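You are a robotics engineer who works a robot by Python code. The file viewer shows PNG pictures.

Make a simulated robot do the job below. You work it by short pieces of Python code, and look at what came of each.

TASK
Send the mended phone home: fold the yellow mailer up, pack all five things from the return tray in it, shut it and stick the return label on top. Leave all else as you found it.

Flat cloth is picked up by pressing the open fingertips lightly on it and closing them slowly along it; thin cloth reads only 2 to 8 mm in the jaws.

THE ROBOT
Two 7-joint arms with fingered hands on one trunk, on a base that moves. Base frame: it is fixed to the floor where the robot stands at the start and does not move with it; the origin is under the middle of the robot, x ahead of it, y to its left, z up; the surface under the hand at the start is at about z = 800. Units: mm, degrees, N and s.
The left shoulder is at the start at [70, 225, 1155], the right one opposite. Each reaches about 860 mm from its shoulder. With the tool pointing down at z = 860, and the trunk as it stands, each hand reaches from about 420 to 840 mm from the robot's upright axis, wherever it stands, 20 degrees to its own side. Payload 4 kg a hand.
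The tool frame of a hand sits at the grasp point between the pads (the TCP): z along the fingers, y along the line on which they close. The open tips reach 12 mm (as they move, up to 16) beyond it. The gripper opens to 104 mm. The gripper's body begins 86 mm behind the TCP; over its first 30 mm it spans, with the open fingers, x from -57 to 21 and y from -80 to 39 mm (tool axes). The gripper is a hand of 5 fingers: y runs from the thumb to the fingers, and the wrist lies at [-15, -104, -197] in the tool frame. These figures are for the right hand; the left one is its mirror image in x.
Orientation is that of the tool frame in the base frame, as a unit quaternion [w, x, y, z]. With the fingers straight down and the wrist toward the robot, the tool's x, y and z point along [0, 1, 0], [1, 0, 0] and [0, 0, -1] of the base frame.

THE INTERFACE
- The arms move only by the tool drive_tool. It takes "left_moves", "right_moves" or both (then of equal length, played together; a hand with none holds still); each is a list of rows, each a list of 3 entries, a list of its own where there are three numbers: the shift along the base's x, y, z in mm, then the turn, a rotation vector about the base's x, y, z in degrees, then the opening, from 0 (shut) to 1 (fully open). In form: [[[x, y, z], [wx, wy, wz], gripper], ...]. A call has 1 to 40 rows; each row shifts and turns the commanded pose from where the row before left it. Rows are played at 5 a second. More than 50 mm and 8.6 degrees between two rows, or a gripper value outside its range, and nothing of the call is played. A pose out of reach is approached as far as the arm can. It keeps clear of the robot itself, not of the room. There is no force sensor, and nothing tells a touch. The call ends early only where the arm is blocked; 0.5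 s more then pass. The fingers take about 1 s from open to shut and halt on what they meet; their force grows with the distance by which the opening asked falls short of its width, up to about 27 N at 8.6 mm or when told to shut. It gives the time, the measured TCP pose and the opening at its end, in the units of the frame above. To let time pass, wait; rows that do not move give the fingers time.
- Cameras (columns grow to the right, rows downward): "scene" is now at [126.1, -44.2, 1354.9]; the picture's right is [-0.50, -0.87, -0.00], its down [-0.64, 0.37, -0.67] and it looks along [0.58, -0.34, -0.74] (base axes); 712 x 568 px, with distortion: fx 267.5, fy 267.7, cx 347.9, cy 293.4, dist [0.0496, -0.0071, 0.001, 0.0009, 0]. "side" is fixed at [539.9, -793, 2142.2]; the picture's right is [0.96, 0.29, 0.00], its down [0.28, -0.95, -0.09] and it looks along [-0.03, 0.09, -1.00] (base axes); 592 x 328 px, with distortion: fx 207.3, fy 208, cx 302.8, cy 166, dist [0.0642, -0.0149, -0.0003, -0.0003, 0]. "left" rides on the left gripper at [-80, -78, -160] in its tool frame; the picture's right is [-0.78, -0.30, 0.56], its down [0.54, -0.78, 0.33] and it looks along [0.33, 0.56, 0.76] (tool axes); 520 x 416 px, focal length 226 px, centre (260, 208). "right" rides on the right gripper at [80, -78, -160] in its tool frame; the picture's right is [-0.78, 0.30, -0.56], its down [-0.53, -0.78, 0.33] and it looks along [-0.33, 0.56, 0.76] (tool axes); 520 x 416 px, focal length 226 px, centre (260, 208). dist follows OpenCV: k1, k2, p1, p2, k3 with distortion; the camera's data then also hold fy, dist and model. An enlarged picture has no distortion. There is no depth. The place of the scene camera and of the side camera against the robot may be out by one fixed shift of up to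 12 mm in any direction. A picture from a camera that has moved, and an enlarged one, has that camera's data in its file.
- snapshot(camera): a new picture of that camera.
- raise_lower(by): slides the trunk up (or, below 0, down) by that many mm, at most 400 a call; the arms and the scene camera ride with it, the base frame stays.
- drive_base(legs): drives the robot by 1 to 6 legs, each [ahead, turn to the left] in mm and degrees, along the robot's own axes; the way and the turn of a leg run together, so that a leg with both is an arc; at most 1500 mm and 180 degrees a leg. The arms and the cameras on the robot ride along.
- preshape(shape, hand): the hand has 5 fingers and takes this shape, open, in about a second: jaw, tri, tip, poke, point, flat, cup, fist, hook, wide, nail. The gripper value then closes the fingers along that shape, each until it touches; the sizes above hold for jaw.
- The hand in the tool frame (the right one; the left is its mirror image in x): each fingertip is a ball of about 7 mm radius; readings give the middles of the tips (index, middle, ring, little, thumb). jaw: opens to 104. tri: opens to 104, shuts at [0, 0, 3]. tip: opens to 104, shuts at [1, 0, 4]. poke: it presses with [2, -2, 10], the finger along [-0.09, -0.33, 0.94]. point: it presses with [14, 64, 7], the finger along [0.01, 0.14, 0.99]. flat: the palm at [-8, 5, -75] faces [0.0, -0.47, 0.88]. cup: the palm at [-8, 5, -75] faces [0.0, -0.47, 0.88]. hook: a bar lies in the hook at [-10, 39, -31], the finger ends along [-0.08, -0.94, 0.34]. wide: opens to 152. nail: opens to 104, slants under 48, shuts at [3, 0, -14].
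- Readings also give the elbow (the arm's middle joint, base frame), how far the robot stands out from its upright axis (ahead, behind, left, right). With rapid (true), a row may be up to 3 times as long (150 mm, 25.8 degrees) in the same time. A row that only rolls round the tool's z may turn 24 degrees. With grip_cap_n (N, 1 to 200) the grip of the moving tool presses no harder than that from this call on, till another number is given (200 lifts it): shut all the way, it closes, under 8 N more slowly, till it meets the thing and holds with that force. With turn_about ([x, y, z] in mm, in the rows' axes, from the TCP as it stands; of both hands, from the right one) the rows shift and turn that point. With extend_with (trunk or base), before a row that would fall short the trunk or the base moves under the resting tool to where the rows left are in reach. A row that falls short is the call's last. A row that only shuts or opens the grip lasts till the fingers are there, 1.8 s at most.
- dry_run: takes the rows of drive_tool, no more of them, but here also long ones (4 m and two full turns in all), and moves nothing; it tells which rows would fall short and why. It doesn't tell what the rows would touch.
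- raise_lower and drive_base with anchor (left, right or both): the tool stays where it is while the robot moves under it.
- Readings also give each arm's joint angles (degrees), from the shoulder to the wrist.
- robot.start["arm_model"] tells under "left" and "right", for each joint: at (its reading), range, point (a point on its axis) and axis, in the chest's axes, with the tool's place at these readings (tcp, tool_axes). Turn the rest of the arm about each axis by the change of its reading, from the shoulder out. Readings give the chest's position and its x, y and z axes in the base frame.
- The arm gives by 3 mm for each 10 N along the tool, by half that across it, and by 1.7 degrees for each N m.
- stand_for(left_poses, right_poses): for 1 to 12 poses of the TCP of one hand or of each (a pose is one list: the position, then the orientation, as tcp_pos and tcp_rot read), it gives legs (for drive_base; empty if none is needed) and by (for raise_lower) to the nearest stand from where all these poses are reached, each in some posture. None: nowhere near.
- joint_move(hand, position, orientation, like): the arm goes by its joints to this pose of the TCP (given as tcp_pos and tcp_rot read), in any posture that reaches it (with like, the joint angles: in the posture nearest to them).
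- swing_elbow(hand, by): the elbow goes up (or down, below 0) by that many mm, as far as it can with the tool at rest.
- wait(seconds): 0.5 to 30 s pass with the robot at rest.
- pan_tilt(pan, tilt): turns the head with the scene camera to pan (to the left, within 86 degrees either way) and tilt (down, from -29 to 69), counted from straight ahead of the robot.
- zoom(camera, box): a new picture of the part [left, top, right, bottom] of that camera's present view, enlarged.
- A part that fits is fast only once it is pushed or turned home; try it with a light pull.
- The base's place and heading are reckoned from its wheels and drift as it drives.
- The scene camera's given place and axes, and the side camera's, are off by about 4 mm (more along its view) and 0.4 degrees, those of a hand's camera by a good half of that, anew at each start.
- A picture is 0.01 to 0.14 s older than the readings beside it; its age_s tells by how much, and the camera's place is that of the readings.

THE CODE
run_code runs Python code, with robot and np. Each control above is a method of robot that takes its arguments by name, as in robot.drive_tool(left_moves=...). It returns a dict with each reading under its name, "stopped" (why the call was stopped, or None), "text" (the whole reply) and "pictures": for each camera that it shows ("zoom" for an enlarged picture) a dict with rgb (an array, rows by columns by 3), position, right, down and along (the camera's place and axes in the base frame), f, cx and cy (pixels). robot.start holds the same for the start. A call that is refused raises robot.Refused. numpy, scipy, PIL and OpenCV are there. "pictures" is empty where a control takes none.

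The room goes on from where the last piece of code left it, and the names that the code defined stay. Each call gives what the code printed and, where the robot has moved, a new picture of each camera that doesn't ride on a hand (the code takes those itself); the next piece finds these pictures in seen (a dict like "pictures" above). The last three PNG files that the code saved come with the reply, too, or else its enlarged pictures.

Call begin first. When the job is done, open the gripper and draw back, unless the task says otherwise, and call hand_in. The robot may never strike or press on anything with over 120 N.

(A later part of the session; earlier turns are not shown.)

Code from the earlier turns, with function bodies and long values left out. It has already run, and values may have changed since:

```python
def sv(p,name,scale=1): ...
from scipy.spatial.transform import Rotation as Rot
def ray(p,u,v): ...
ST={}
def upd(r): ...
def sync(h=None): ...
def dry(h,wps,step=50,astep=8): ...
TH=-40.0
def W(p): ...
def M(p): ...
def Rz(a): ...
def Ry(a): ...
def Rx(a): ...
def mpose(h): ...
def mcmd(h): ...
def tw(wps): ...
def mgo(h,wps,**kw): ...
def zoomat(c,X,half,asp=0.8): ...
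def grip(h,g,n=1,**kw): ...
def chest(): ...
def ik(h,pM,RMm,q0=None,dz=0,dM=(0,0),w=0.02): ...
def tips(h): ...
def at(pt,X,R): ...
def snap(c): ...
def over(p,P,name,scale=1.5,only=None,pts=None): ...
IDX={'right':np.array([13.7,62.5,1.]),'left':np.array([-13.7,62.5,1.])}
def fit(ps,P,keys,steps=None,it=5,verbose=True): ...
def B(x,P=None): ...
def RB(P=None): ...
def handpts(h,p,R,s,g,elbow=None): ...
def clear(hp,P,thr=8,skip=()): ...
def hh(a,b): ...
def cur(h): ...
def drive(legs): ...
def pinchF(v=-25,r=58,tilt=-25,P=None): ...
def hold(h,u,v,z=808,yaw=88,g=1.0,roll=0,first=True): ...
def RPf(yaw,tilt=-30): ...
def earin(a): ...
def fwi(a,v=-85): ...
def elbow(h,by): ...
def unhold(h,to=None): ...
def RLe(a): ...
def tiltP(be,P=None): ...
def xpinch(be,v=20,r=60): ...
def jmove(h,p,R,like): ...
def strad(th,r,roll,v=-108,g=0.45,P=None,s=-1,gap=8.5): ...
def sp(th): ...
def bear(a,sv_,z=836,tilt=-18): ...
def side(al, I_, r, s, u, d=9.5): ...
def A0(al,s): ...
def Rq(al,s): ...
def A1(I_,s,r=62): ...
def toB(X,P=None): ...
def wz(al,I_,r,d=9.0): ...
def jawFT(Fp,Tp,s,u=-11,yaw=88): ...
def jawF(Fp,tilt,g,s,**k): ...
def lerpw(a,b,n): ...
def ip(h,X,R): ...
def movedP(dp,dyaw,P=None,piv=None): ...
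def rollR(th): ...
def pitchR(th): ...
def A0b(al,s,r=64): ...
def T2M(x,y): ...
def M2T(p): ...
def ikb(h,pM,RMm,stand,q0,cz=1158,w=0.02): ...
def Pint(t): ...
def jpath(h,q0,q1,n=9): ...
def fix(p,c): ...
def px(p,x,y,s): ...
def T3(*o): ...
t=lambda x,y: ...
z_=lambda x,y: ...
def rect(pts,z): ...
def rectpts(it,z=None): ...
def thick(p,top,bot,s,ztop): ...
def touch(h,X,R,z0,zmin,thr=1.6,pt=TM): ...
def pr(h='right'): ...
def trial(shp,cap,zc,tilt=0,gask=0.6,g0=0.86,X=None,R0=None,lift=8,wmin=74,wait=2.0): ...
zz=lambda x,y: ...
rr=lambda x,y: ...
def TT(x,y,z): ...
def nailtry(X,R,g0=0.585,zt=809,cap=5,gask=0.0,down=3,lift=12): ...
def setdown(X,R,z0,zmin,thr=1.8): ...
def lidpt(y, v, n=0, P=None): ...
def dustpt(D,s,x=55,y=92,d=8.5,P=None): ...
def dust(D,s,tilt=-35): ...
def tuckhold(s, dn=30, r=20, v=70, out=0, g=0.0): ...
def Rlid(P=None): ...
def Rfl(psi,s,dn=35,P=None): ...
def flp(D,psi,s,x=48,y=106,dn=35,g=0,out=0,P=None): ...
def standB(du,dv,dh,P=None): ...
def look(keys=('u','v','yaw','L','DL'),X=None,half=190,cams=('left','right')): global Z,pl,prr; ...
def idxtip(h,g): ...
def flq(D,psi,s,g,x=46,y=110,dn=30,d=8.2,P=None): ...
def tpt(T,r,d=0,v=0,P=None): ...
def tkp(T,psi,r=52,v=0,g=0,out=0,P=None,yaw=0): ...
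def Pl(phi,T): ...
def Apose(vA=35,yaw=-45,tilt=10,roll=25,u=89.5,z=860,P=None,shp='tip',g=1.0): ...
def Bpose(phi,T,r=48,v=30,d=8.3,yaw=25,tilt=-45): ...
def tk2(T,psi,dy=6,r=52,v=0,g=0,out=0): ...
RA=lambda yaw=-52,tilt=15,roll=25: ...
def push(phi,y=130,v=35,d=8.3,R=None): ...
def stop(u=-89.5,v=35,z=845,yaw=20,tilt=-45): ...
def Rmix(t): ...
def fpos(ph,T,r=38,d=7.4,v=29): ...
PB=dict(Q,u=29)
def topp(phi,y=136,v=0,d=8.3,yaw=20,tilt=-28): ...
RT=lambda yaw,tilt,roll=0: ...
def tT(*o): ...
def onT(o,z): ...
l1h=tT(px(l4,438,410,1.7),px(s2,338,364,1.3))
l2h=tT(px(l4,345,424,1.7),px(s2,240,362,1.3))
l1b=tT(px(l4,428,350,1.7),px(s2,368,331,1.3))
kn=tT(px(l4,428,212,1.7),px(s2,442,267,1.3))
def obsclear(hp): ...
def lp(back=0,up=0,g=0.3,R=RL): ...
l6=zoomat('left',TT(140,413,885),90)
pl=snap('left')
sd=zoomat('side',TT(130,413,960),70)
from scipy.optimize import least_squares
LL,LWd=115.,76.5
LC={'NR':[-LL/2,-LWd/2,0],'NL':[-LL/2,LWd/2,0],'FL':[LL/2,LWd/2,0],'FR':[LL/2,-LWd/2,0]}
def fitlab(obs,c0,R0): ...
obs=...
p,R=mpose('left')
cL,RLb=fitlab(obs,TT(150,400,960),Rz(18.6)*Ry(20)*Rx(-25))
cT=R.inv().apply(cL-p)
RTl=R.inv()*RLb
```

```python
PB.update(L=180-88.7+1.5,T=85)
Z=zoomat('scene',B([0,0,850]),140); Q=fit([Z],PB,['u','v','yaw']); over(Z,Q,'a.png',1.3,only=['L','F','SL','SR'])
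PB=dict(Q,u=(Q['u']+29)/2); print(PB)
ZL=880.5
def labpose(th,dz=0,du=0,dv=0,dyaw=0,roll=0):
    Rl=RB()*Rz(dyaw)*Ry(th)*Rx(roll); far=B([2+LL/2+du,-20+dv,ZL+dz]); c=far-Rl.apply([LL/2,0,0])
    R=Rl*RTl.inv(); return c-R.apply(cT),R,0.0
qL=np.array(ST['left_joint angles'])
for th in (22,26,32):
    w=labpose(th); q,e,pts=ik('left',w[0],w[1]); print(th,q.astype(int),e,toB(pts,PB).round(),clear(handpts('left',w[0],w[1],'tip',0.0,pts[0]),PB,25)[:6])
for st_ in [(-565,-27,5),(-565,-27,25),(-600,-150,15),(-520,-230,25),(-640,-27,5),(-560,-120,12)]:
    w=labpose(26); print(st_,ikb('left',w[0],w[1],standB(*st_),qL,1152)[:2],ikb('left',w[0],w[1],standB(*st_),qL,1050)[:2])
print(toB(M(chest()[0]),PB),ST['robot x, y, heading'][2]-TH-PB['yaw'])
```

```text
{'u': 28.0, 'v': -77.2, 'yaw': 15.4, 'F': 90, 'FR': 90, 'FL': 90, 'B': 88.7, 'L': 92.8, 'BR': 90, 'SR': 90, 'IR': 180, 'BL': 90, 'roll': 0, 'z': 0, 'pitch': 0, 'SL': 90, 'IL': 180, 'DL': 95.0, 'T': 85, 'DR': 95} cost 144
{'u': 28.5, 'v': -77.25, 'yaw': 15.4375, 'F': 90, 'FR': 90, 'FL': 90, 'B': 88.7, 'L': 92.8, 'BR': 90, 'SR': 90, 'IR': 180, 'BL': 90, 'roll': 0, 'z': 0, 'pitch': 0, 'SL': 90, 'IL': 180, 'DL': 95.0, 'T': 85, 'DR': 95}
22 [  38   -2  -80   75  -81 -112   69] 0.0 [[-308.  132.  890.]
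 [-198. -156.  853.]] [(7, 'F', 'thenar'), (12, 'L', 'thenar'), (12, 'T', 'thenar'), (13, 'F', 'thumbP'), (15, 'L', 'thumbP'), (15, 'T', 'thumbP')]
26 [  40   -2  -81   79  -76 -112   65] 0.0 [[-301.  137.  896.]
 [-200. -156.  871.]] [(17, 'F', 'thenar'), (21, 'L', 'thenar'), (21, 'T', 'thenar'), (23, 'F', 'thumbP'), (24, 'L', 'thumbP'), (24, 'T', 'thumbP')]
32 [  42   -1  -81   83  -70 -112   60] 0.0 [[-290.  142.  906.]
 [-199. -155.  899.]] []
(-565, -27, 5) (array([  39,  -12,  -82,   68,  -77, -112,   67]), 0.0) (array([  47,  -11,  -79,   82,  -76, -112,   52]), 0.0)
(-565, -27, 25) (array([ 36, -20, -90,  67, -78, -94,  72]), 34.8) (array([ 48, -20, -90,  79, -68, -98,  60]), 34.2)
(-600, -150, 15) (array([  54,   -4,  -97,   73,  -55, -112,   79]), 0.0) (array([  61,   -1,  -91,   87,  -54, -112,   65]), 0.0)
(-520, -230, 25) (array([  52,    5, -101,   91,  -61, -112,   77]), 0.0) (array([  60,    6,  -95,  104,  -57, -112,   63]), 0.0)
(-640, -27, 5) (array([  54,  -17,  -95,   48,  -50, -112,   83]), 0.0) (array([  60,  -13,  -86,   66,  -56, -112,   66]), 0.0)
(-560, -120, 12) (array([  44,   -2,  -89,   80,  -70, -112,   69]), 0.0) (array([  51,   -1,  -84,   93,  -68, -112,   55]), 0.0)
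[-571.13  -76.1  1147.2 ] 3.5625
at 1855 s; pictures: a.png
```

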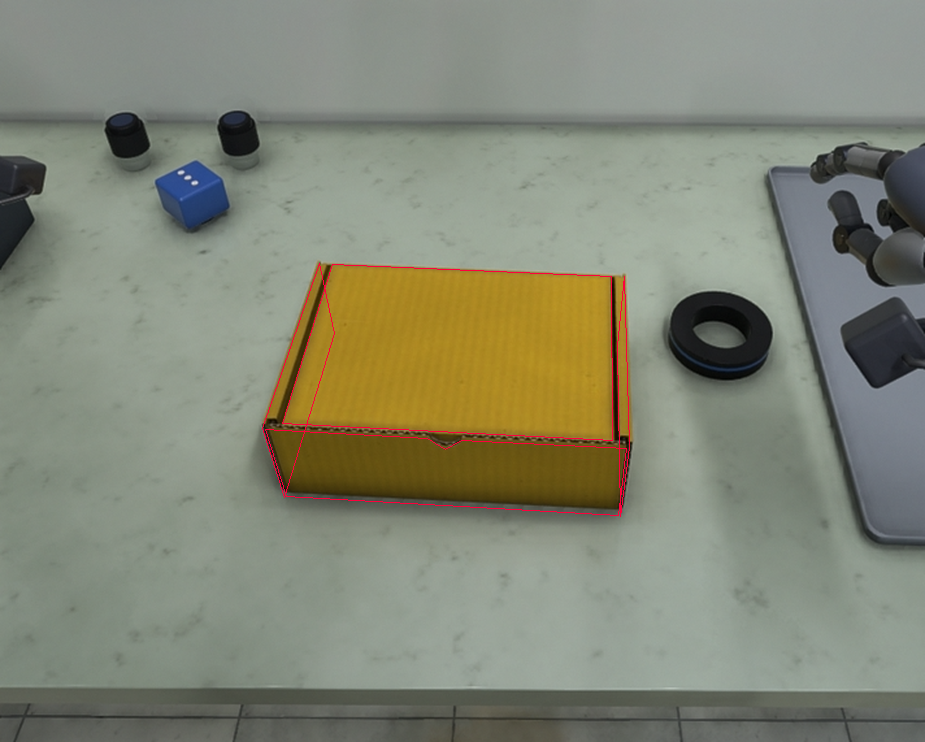

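```python
p,R=mpose('left'); pinT=np.array([0.5,0,3.5]); pinL=RTl.inv().apply(pinT-cT); print(pinL)
Rl0=Rz(18.6-10)*Ry(27)*Rx(-12); pin0=TT(-30,110,1050); c0=pin0-Rl0.apply(pinL)
def swv(a):
    R=Rot.from_rotvec(Rl0.apply([0,0,-a]),degrees=True)*Rl0*RTl.inv(); return pin0-R.apply(pinT),R,0.0
Rr_=RT(45,-18)
def fin(gap=0,up=0): return at(IDX['right'],c0+Rl0.apply([38,-LWd/2-8-gap,-10+up]),Rr_),Rr_,None
wf=fin(); qr,e,ptr=ik('right',wf[0],wf[1]); print('right',qr.astype(int),e); hR=handpts('right',wf[0],wf[1],'point',1.0,ptr[0])
labp=c0+Rl0.apply([[x,y,0] for x in np.linspace(-LL/2,LL/2,24) for y in np.linspace(-LWd/2,LWd/2,16)])
D=np.linalg.norm(hR[0][:,None]-labp[None],axis=2).min(1)-hR[1]; print({n:round(D[hR[2]==n].min()) for n in set(hR[2]) if D[hR[2]==n].min()<25})
p,R=mcmd('left')
wl=[(p+[0,0,50],R,0.0)]+lerpw((p+[0,0,50],R,0.0),swv(0),4)+[swv(a) for a in (15,30,45,55)]
q=None
for w in wl:
    q,e,pts=ik('left',w[0],w[1],q0=q); hp=handpts('left',w[0],w[1],'tip',0.0,pts[0]); lc=w[0]+w[1].apply(cT+RTl.apply(np.array(list(LC.values()))))
    print(q.astype(int),e,obsclear(hp),hh(hp,hR),'label low',lc[:,2].min().round())
dry('left',tw(wl))
```

```text
[-42.47   3.36   2.2 ]
right [ 67  12 -61  97  42 -66  30] 0.0
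{np.str_('indexM'): 10, np.str_('index'): 6}
Traceback (most recent call last):
  File "code233", line 15, in <module>
    print(q.astype(int),e,obsclear(hp),hh(hp,hR),'label low',lc[:,2].min().round())
                          ~~~~~~~~^^^^
  File "code225", line 6, in obsclear
    def obsclear(hp): return min((round(float((np.linalg.norm(hp[0]-c,axis=1)-hp[1]-r).min())),i,str(hp[2][(np.linalg.norm(hp[0]-c,axis=1)-hp[1]).argmin()])) for i,(c,r) in enumerate(obs))
                             ~~~^^^^^^^^^^^^^^^^^^^^^^^^^^^^^^^^^^^^^^^^^^^^^^^^^^^^^^^^^^^^^^^^^^^^^^^^^^^^^^^^^^^^^^^^^^^^^^^^^^^^^^^^^^^^^^^^^^^^^^^^^^^^^^^^^^^^^^^^^^^^^^^^^^^^^^^^^^^^
  File "code225", line 6, in <genexpr>
    def obsclear(hp): return min((round(float((np.linalg.norm(hp[0]-c,axis=1)-hp[1]-r).min())),i,str(hp[2][(np.linalg.norm(hp[0]-c,axis=1)-hp[1]).argmin()])) for i,(c,r) in enumerate(obs))
                                                                                                                                                                    ^^^^^
ValueError: too many values to unpack (expected 2)
at 1855 s; pictures: none, as the robot has not moved
```

```python
OBS=[(TT(*l1h[0]),22),(TT(*l2h[0]),22),(TT(*l1b[0]),8),(TT(*(l1b[0]+l2h[0]-l1h[0])),8),(TT(*(kn[0]-[0,0,12])),24)]
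def obsclear(hp): return min(round(float((np.linalg.norm(hp[0]-c,axis=1)-hp[1]-r).min())) for c,r in OBS)
wl=[(p+[0,0,50],R,0.0)]+lerpw((p+[0,0,50],R,0.0),swv(0),4)+[swv(a) for a in (15,30,45,60)]
q=None
for w in wl:
    q,e,pts=ik('left',w[0],w[1],q0=q); hp=handpts('left',w[0],w[1],'tip',0.0,pts[0]); lc=w[0]+w[1].apply(cT+RTl.apply(np.array(list(LC.values()))))
    print(q.astype(int),e,obsclear(hp),hh(hp,hR),'label low',lc[:,2].min().round())
dry('left',tw(wl))
```

```text
[ 70  61 -79  89 -17 -74  98] 0.0 125 (136, 'cam', 'index') label low 972.0
[ 68  60 -80 103 -21 -87  95] 0.0 149 (69, 'cam', 'index') label low 978.0
[  67   56  -82  113  -26 -100   89] 0.0 170 (27, 'cam', 'thumb') label low 984.0
[  67   48  -86  120  -33 -112   82] 0.0 170 (15, 'cam', 'thenar') label low 990.0
[  50   35  -71  124  -53 -112   61] 0.0 141 (38, 'wrist', 'cam') label low 996.0
[  47   44  -68  131  -46 -101   73] 0.0 158 (41, 'cam', 'cam') label low 999.0
[ 44  55 -66 136 -41 -87  89] 0.0 192 (38, 'cam', 'cam') label low 1005.0
[ 42  65 -64 136 -41 -71 108] 0.0 214 (63, 'cam', 'cam') label low 1013.0
[ 39  74 -63 133 -51 -55 132] 0.0 205 (75, 'thumb', 'thumb') label low 1024.0
every row is in reach
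left fingertips at the last pose, as now bent (base frame): [[514.0, -317.0, 1056.0], [471.0, -271.0, 1065.0], [475.0, -253.0, 1060.0], [476.0, -241.0, 1056.0], [507.0, -315.0, 1045.0]]
at 1855 s; pictures: scene, side
```

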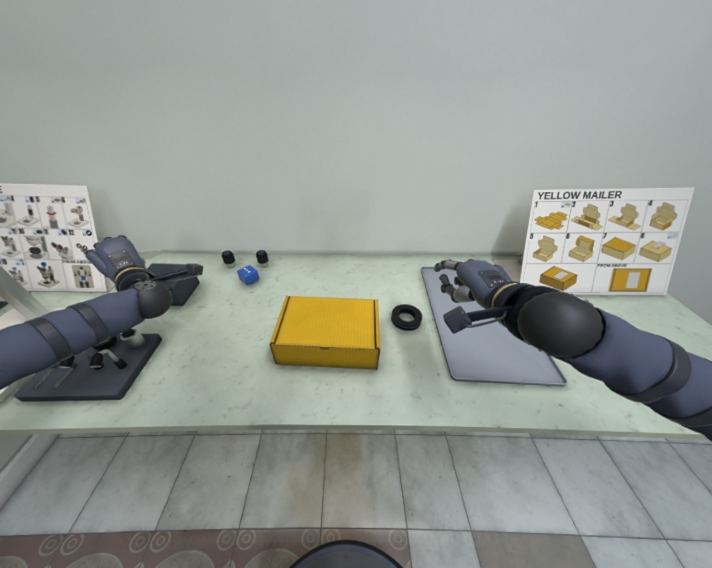

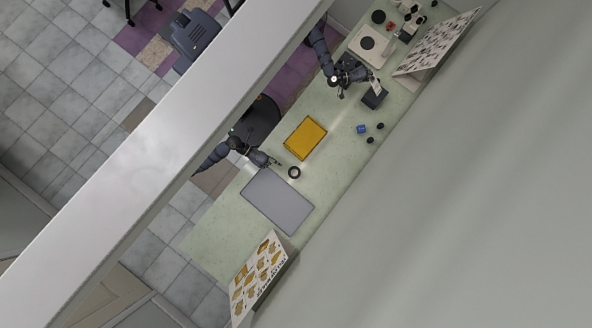

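```python
for ly,pn,ry,rt in [(-25,(-10,90,1040),45,-18),(-25,(-10,90,1040),30,-10),(-30,(0,90,1030),25,-5),(-30,(0,90,1030),60,-25)]:
    Rl0=Rz(18.6+ly)*Ry(27)*Rx(-12); pin0=TT(*pn); c0=pin0-Rl0.apply(pinL); Rr_=RT(ry,rt)
    wf=fin(); qr,e,ptr=ik('right',wf[0],wf[1]); hR=handpts('right',wf[0],wf[1],'point',1.0,ptr[0])
    labp=c0+Rl0.apply([[x,y,0] for x in np.linspace(-LL/2,LL/2,24) for y in np.linspace(-LWd/2,LWd/2,16)])
    D=np.linalg.norm(hR[0][:,None]-labp[None],axis=2).min(1)-hR[1]
    print(ly,'right',qr.astype(int),e,{str(n):round(D[hR[2]==n].min()) for n in set(hR[2]) if D[hR[2]==n].min()<25})
    q=None
    for w in lerpw((p+[0,0,50],R,0.0),swv(0),4)[-1:]+[swv(a) for a in (15,30,45,60)]:
        q,e,pts=ik('left',w[0],w[1],q0=q); hp=handpts('left',w[0],w[1],'tip',0.0,pts[0]); print('   ',q.astype(int),e,obsclear(hp),hh(hp,hR))
```

```text
-25 right [ 65  17 -60 100  43 -64  28] 0.0 {'indexM': 11, 'index': 6}
    [  65   44  -90  126  -40 -106   80] 0.0 156 (57, 'cam', 'cam')
    [ 65  54 -89 131 -38 -91  93] 0.0 185 (51, 'cam', 'cam')
    [ 65  64 -89 132 -40 -73 109] 0.0 205 (71, 'cam', 'cam')
    [ 64  71 -89 129 -48 -55 129] 0.0 197 (78, 'thumb', 'indexM')
    [ 64  75 -88 122 -67 -42 159] 0.0 163 (78, 'thumb', 'indexM')
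-25 right [ 69  10 -62  99  37 -83  45] 0.0 {'indexM': 9, 'index': 6}
    [  65   44  -90  126  -40 -106   80] 0.0 156 (55, 'palm', 'palm')
    [ 65  54 -89 131 -38 -91  93] 0.0 185 (68, 'palm', 'cam')
    [ 65  64 -89 132 -40 -73 109] 0.0 205 (65, 'cam', 'cam')
    [ 64  71 -89 129 -48 -55 129] 0.0 197 (73, 'thumb', 'thumb')
    [ 64  75 -88 122 -67 -42 159] 0.0 163 (74, 'thumb', 'thumb')
-30 right [ 72   7 -64  95  39 -88  49] 0.0 {'indexM': 8, 'index': 6}
    [ 64  47 -90 126 -41 -99  84] 0.0 164 (55, 'palm', 'thenar')
    [ 64  57 -90 130 -40 -83  98] 0.0 188 (67, 'palm', 'cam')
    [ 64  66 -89 129 -43 -65 115] 0.0 197 (72, 'thumb', 'thumb')
    [ 63  72 -88 125 -55 -48 138] 0.0 178 (72, 'thumb', 'thumb')
    [ 40  72 -61 117 -81 -31 169] 0.3 138 (73, 'thumb', 'thumb')
-30 right [ 59  20 -55  93  62 -50  -2] 0.0 {'indexM': 13, 'index': 6}
    [ 64  47 -90 126 -41 -99  84] 0.0 164 (67, 'cam', 'cam')
    [ 64  57 -90 130 -40 -83  98] 0.0 188 (79, 'thumb', 'index')
    [ 64  66 -89 129 -43 -65 115] 0.0 197 (79, 'thumb', 'index')
    [ 63  72 -88 125 -55 -48 138] 0.0 178 (79, 'thumb', 'index')
    [ 40  72 -61 117 -81 -31 169] 0.3 138 (79, 'thumb', 'index')
at 1855 s; pictures: none, as the robot has not moved
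```

```python
Rl0=Rz(18.6-25)*Ry(27)*Rx(-12); pin0=TT(-10,90,1040); c0=pin0-Rl0.apply(pinL); Rr_=RT(56,-22)
p,R=mcmd('left')
mgo('left',[(p+[0,0,50],R,0.0)]+lerpw((p+[0,0,50],R,0.0),swv(0),4),step=12,astep=3)
pr_,Rr0=mcmd('right')
a=fin(gap=70,up=50)
wr=lerpw((pr_,Rr0,1.0),(a[0],a[1],1.0),3); wr=[(w[0],w[1],None) for w in wr]+[fin(gap=25,up=0),fin(gap=3)]
hL=handpts('left',*mpose('left'),'tip',0.0)
for w in wr: print(hh(handpts('right',w[0],w[1],'point',1.0),hL),end=' ')
mgo('right',wr[:-1],step=20)
upd(robot.wait(seconds=0.5))
def labc():
    p,R=mpose('left'); return p+R.apply(cT+RTl.apply(np.array(list(LC.values()))))
pl=snap('left'); prr=snap('right'); Z=zoomat('scene',c0,110)
over(pl,None,'a.png',1.7,pts=labc()); over(prr,None,'b.png',1.7,pts=labc()); over(Z,None,'c.png',1.3,pts=labc())
```

```text
left pM [ -38.5   79.  1040.4] err [ 1.5 -0.3 -0.8] rerr [-0.2 -0.2 -0. ] w 1.8 j [  64   44  -89  126  -41 -106   79]
(160, 'cam', 'cam') (137, 'thumbP', 'cam') (121, 'index', 'indexP') (70, 'cam', 'cam') (57, 'cam', 'cam') right pM [ 22.  -60.4 984.4] err [-2.   0.6  0.2] rerr [ 0.1  0.3 -0.2] w 96.2 j [ 65  25 -60 100  59 -53  12]
at 1868 s; pictures: scene, side, a.png, b.png, c.png
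```

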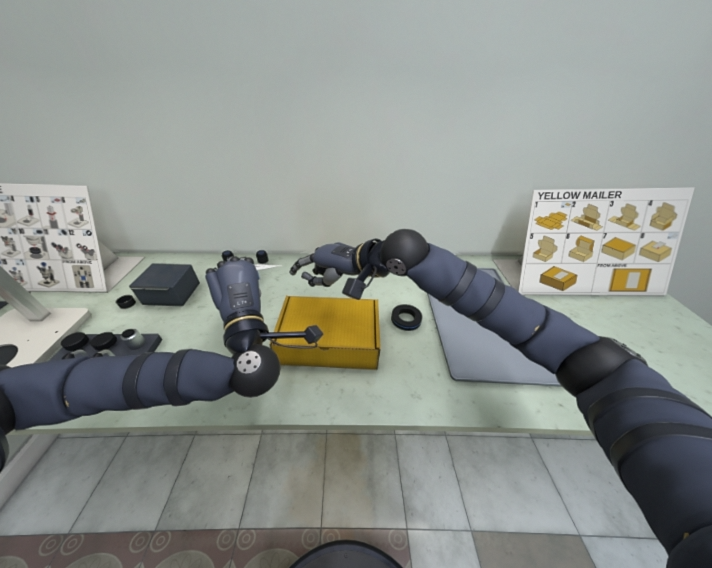

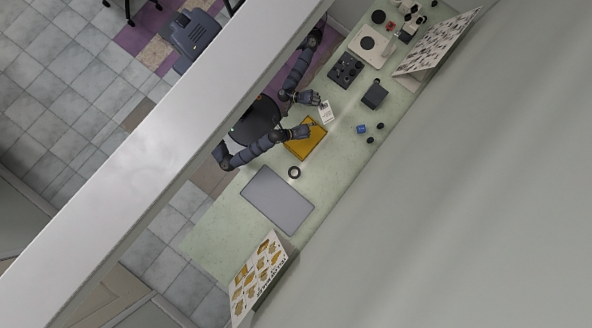

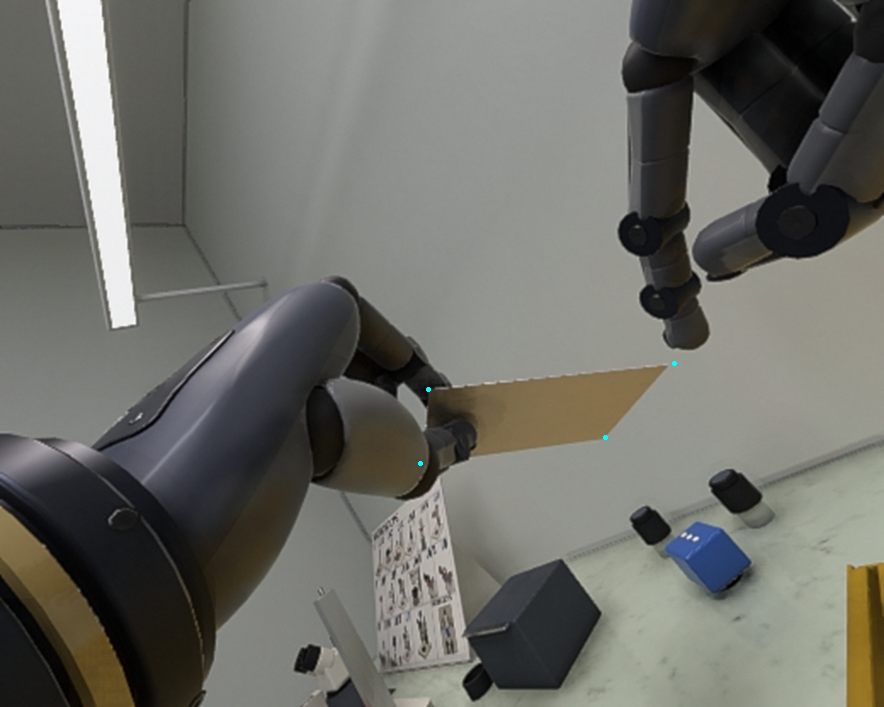

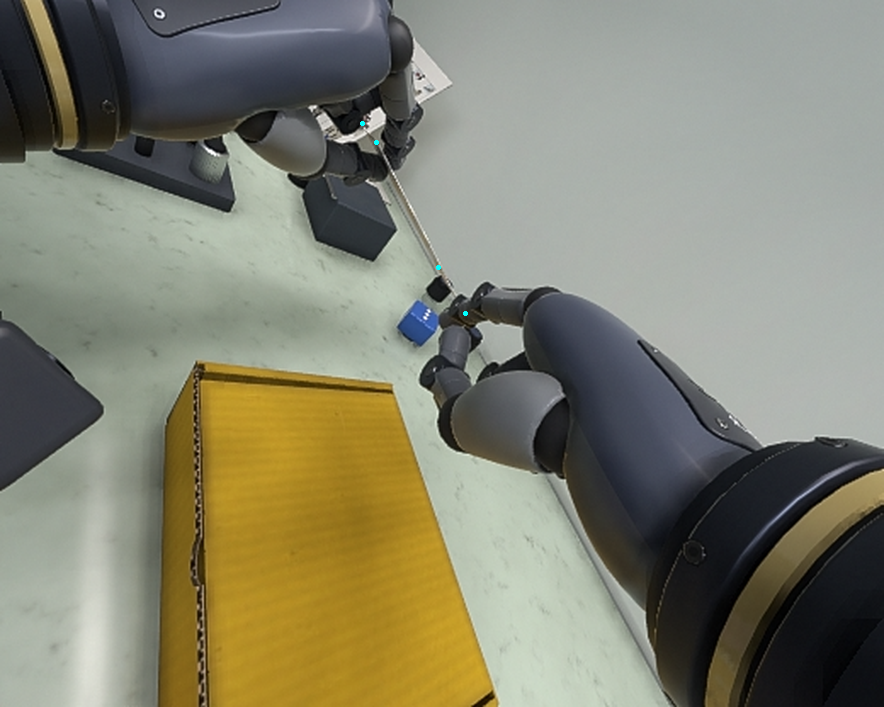

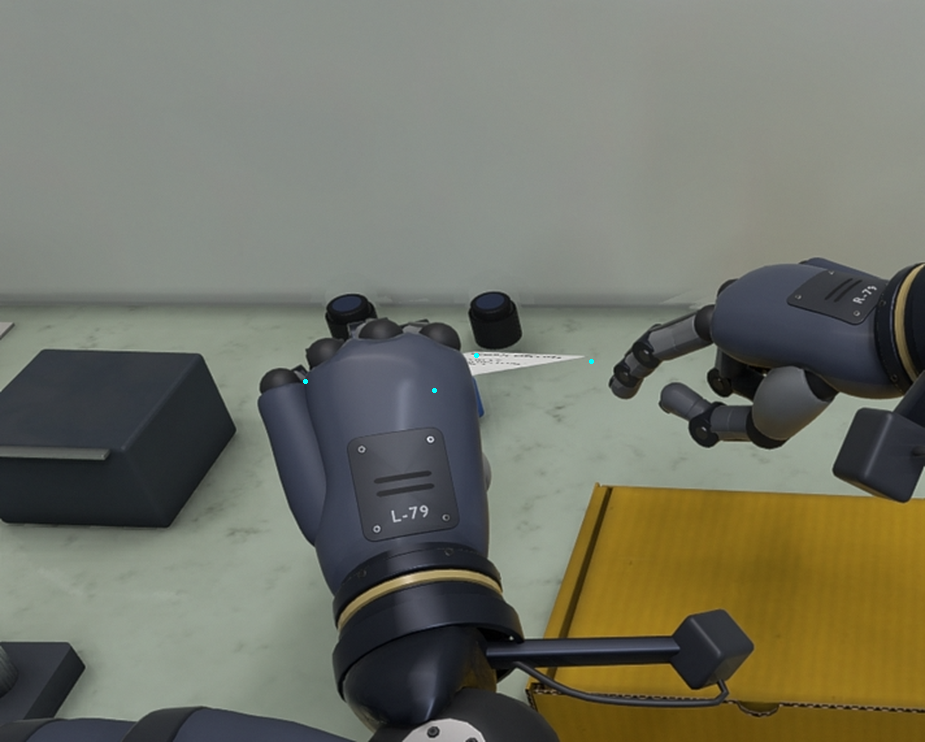

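```python
mgo('right',[fin(gap=-3,up=-2)],step=5)
mgo('left',[swv(a) for a in (10,20,30)],step=10,astep=2.5)
upd(robot.wait(seconds=0.5)); pr('left')
pl=snap('left'); Z=zoomat('scene',c0,110); sd=zoomat('side',c0,80)
sv(pl,'a.png',1.7); sv(sd,'b.png',1.7); sv(Z,'c.png',1.3)
```

```text
right pM [ 19.2 -33.3 976.9] err [-4.3  0.5 -0.3] rerr [ 0.1  0.4 -0.2] w 96.2 j [ 65  21 -62  96  56 -52  12]
left pM [ -40.    79.9 1040.6] err [ 1.1 -0.9 -0.9] rerr [-0.2  0.1  0.1] w 1.9 j [ 63  64 -87 132 -40 -73 108]
w 1.9 err [ 1.2 -1.  -0.9] tips [[-35.1, 79.9, 1044.5], [-40.1, 77.7, 1034.1]]
at 1872 s; pictures: scene, side, a.png, b.png, c.png
```

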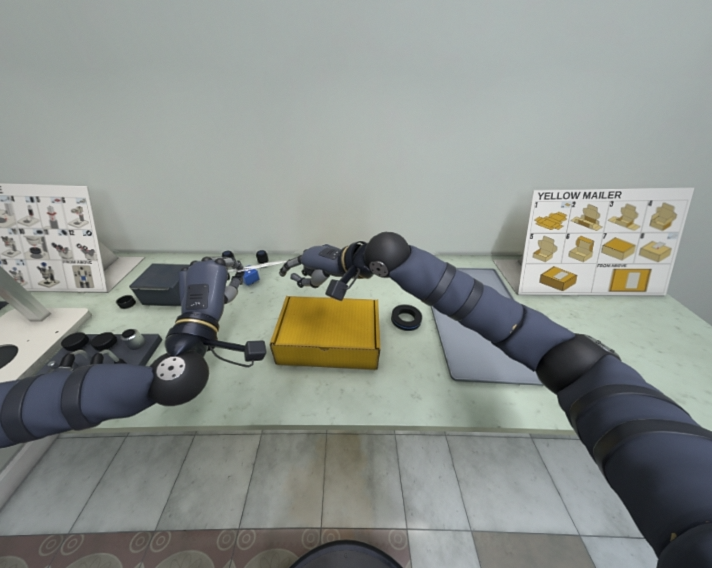

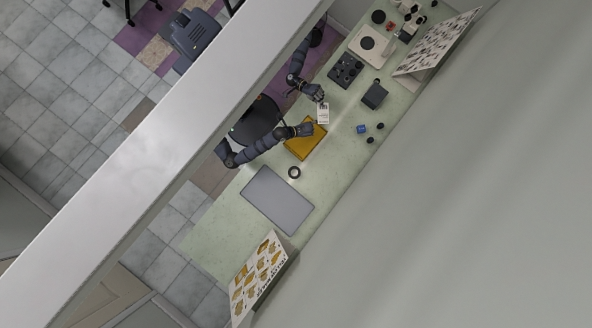

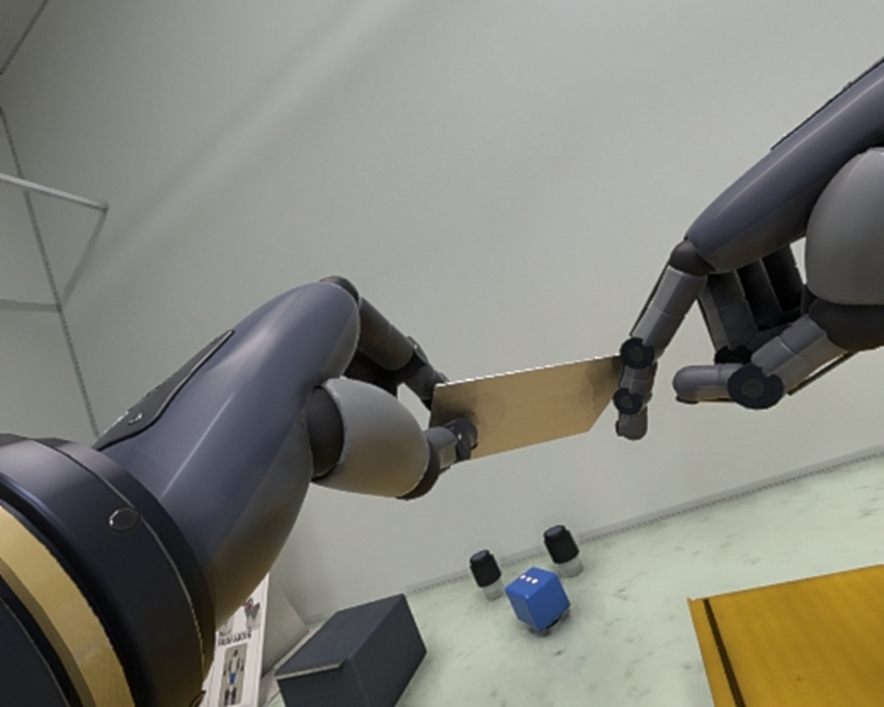

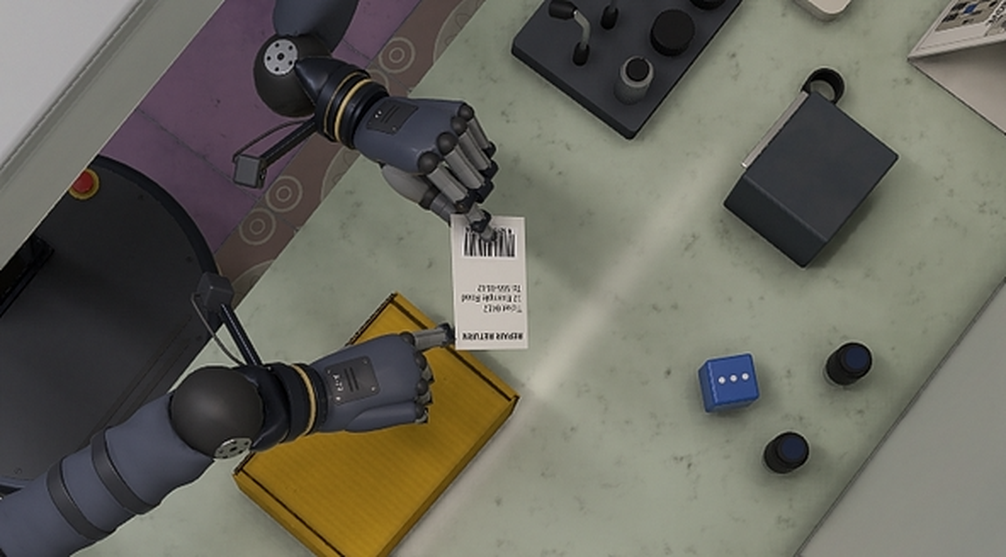

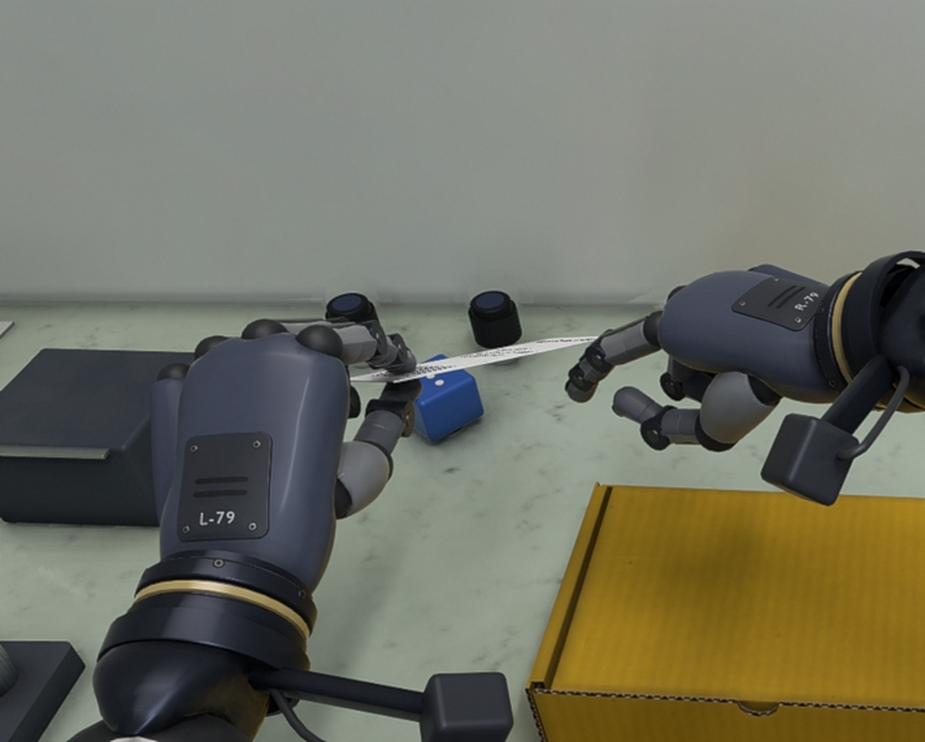

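```python
mgo('left',[swv(20)],step=10,astep=2.5); upd(robot.wait(seconds=0.5))
pl=snap('left'); sd=zoomat('side',c0,80); Z=zoomat('scene',c0,110)
sv(pl,'a.png',1.7); sv(sd,'b.png',1.7); sv(Z,'c.png',1.3)
for ry,rt in ((50,0),(40,8),(56,8)):
    Rr_=RT(ry,rt); w=at(IDX['right'],c0+Rl0.apply([20,-LWd/2-22,-10]),Rr_),Rr_
    q,e,pts=ik('right',*w); hR=handpts('right',*w,'point',1.0,pts[0]); print(q.astype(int),e,[hh(handpts('left',*swv(a)[:2],'tip',0.0),hR) for a in (20,40,60)])
```

```text
left pM [ -37.7   80.7 1040.5] err [ 3.1  0.5 -0.9] rerr [0.1 0.4 0.2] w 1.9 j [ 62  57 -87 132 -38 -85  97]
[ 79  13 -64  90  65 -78  21] 0.0 [(73, 'thumb', 'index'), (73, 'thumb', 'index'), (74, 'thumb', 'index')]
[ 83   8 -66  85  65 -88  32] 0.0 [(72, 'thumb', 'indexM'), (72, 'thumb', 'indexM'), (73, 'thumb', 'indexM')]
[ 83   9 -64  79  72 -84  10] 0.0 [(73, 'thumb', 'indexM'), (73, 'thumb', 'indexM'), (73, 'thumb', 'indexM')]
at 1874 s; pictures: scene, side, a.png, b.png, c.png
```

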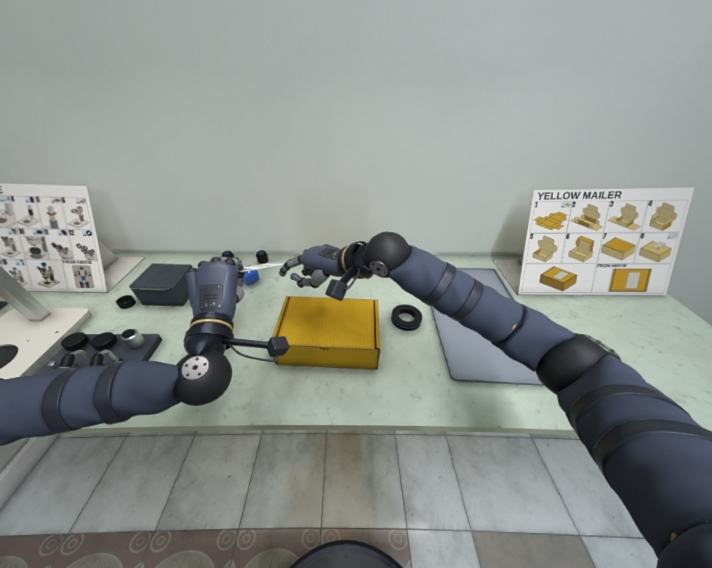

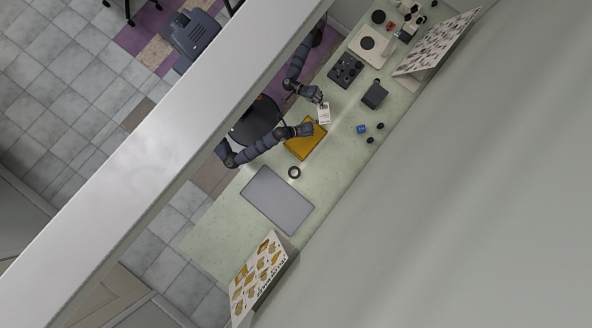

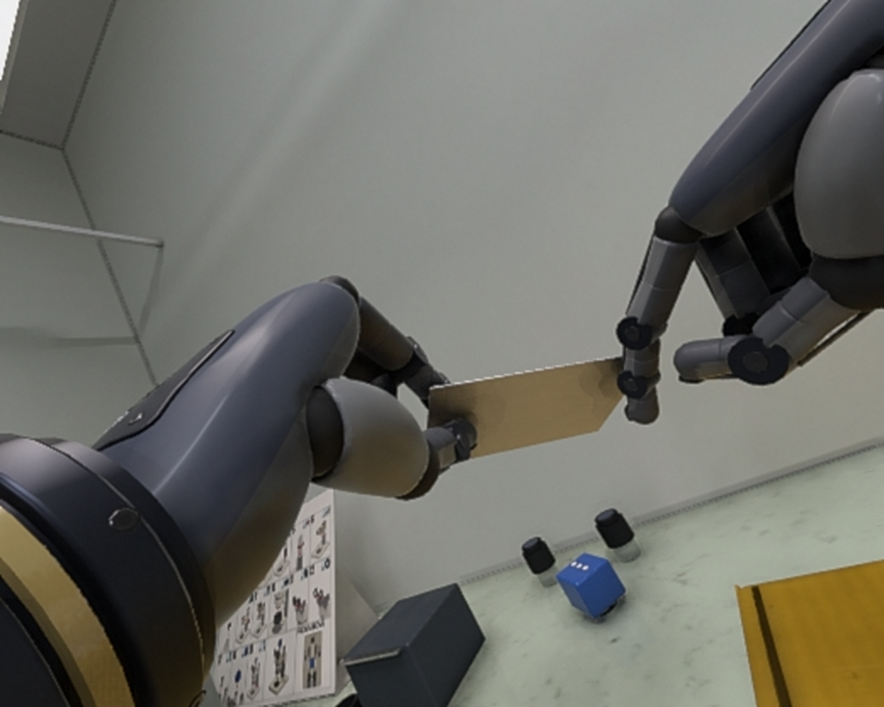

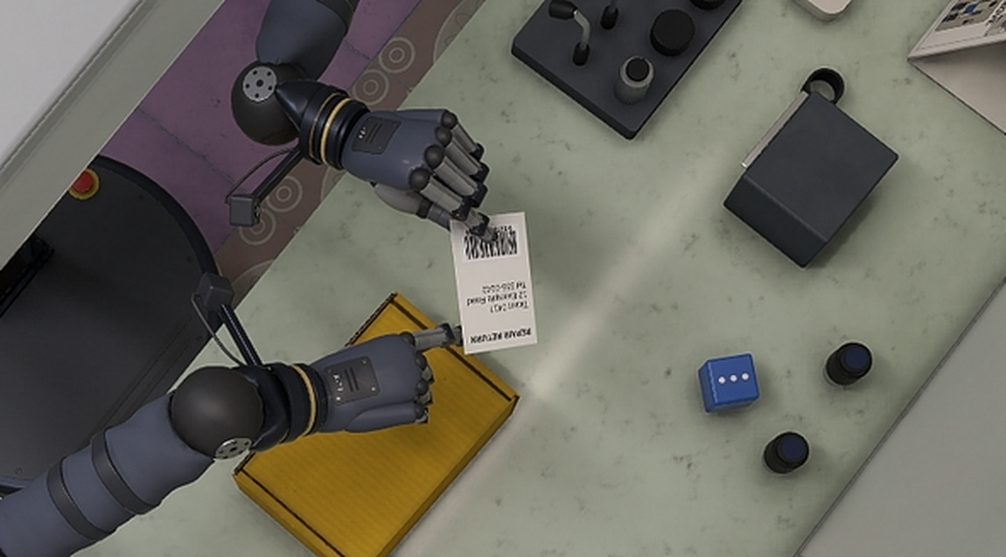

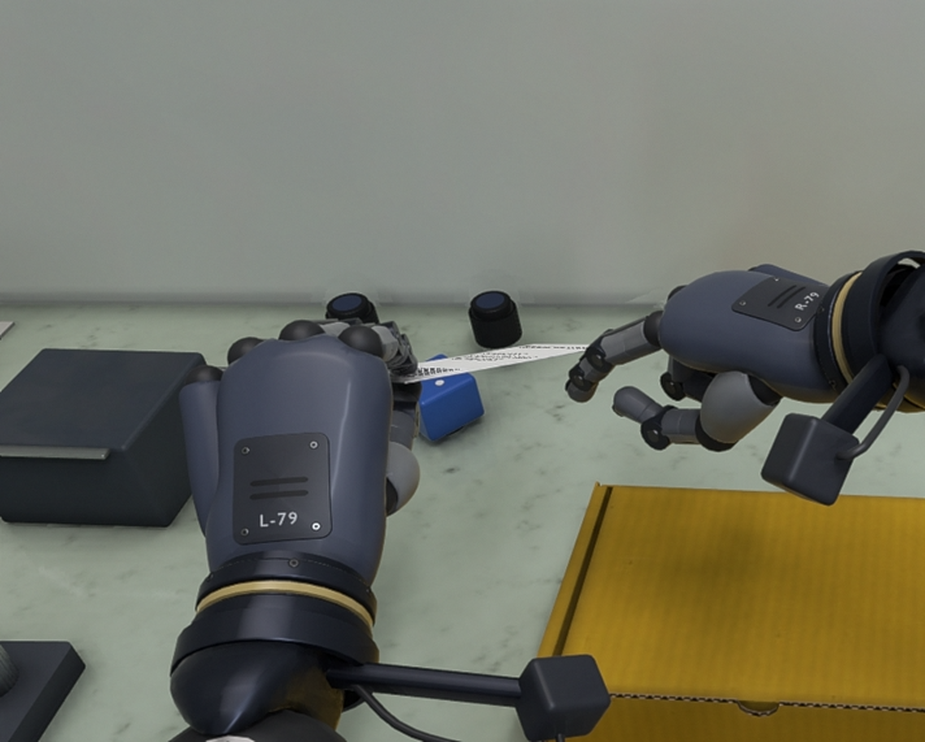

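```python
def fin2(gap,R,x=24,dep=10): return at(IDX['right'],c0+Rl0.apply([x,-LWd/2-8-gap,-dep]),R),R,None
Ra=RT(56,-22); Rb_=RT(52,8)
sync('right')
mgo('right',[fin2(35,Ra,38),fin2(40,Rb_),fin2(8,Rb_),fin2(0,Rb_)],step=8,astep=4)
mgo('left',[swv(a) for a in (30,40,50)],step=10,astep=2.5)
upd(robot.wait(seconds=0.5)); pr('left')
pl=snap('left'); Z=zoomat('scene',c0,110); sd=zoomat('side',c0,80)
sv(pl,'a.png',1.7); sv(sd,'b.png',1.7); sv(Z,'c.png',1.3)
```

```text
right pM [   6.1  -39.4 1017.1] err [-0.6 -1.5 -1. ] rerr [-0.2 -0.2  0.3] w 96.2 j [ 84   7 -67  78  71 -83  15]
left pM [ -38.5   82.7 1042.1] err [2.9 0.7 0.7] rerr [0.  0.3 0.1] w 1.9 j [ 59  73 -83 127 -52 -49 136]
w 1.9 err [3.  0.7 0.5] tips [[-32.5, 81.4, 1046.0], [-38.3, 80.0, 1036.1]]
at 1881 s; pictures: scene, side, a.png, b.png, c.png
```

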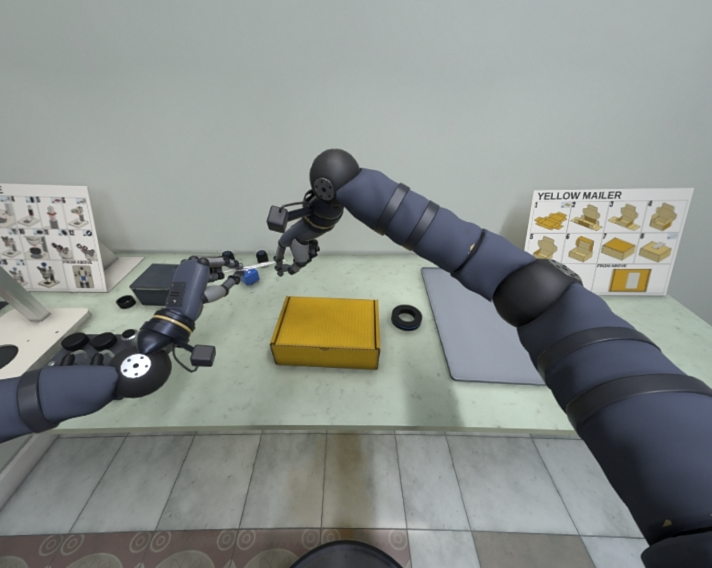

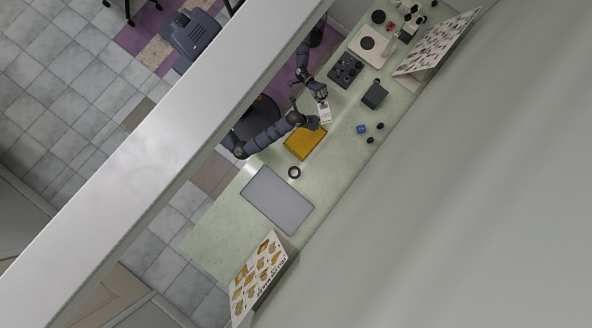

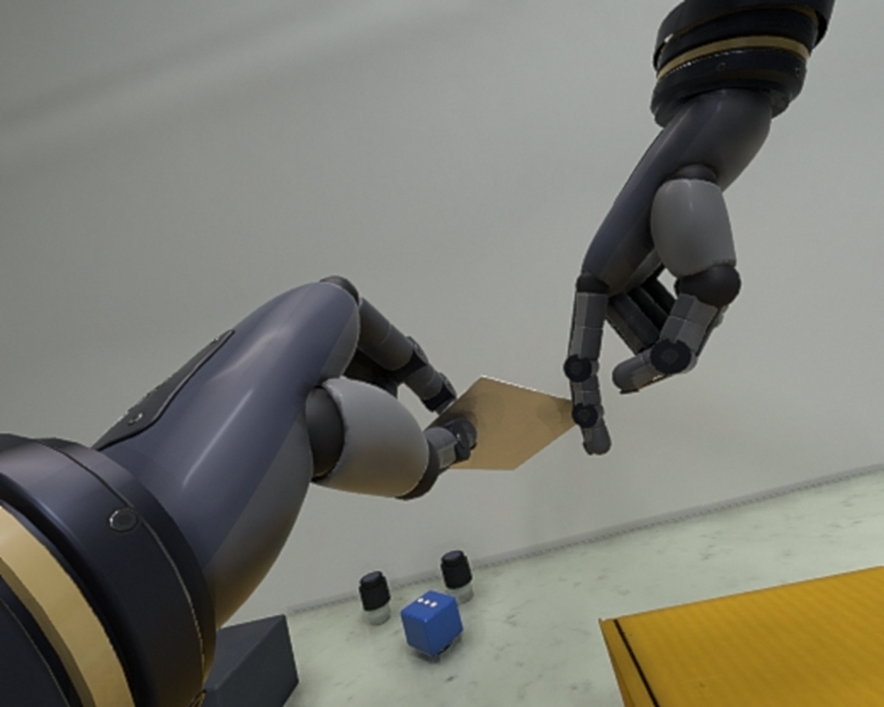

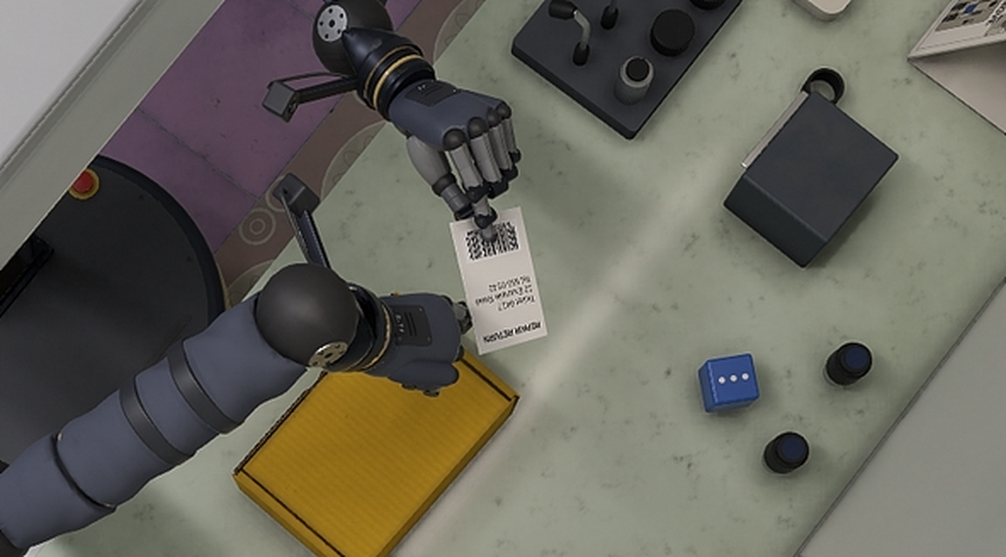

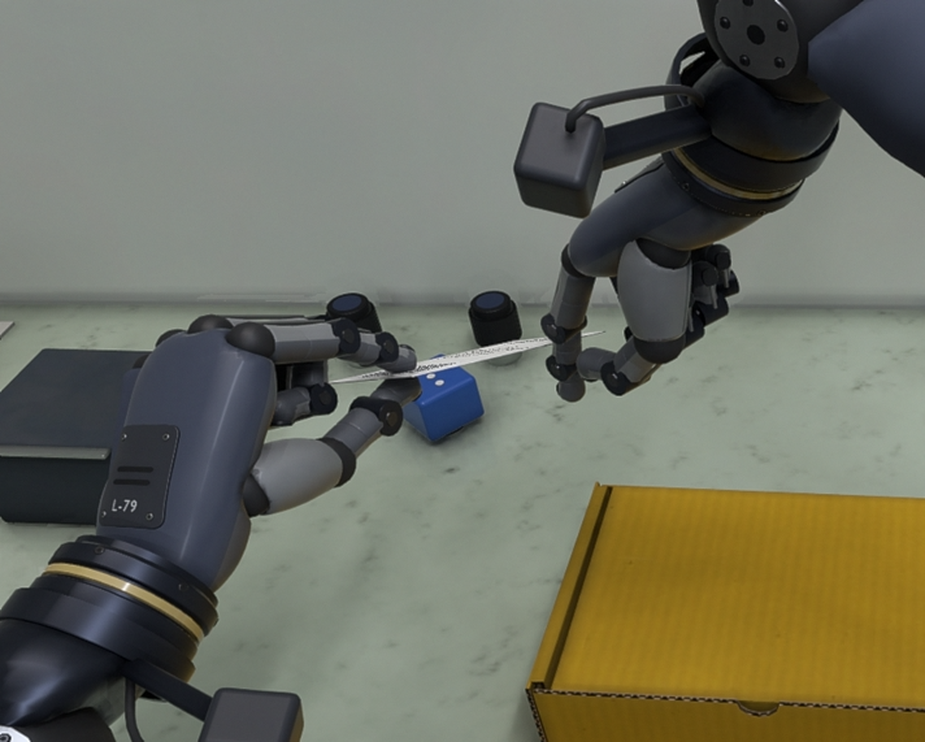

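```python
mgo('left',[swv(56)],step=10,astep=2)
mgo('right',[fin2(-5,Rb_)],step=2)
mgo('right',[fin2(20,Rb_),fin2(110,RT(40,-10),dep=-30)],step=10)
mgo('left',[swv(35)],step=10,astep=3)
upd(robot.wait(seconds=0.5)); pr('left')
pl=zoomat('left',c0,90); prr=zoomat('right',c0,100); sd=zoomat('side',c0,60)
sv(pl,'a.png',1.7); sv(sd,'b.png',1.7); sv(prr,'c.png',1.7)
```

```text
left pM [ -39.2   83.3 1039.7] err [ 2.2  0.9 -1.7] rerr [0.2 0.3 0.2] w 1.9 j [ 58  74 -82 124 -61 -43 148]
right pM [   5.7  -33.3 1017. ] err [-1.  -0.3 -0.1] rerr [-0.2 -0.2  0.3] w 96.2 j [ 84   6 -67  76  71 -82  14]
right pM [  10.6 -136.6 1054.2] err [-0.1  0.2  0.4] rerr [ 0.  -0.  -0.1] w 96.2 j [ 77  30 -60 111  60 -77  34]
left pM [ -38.6   81.5 1039.9] err [ 2.6  0.5 -1.6] rerr [-0.1  0.5 -0. ] w 1.9 j [ 62  66 -86 132 -40 -66 114]
w 1.9 err [ 2.6  0.3 -1.3] tips [[-33.9, 80.8, 1044.6], [-38.3, 79.5, 1034.1]]
at 1889 s; pictures: scene, side, a.png, b.png, c.png
```

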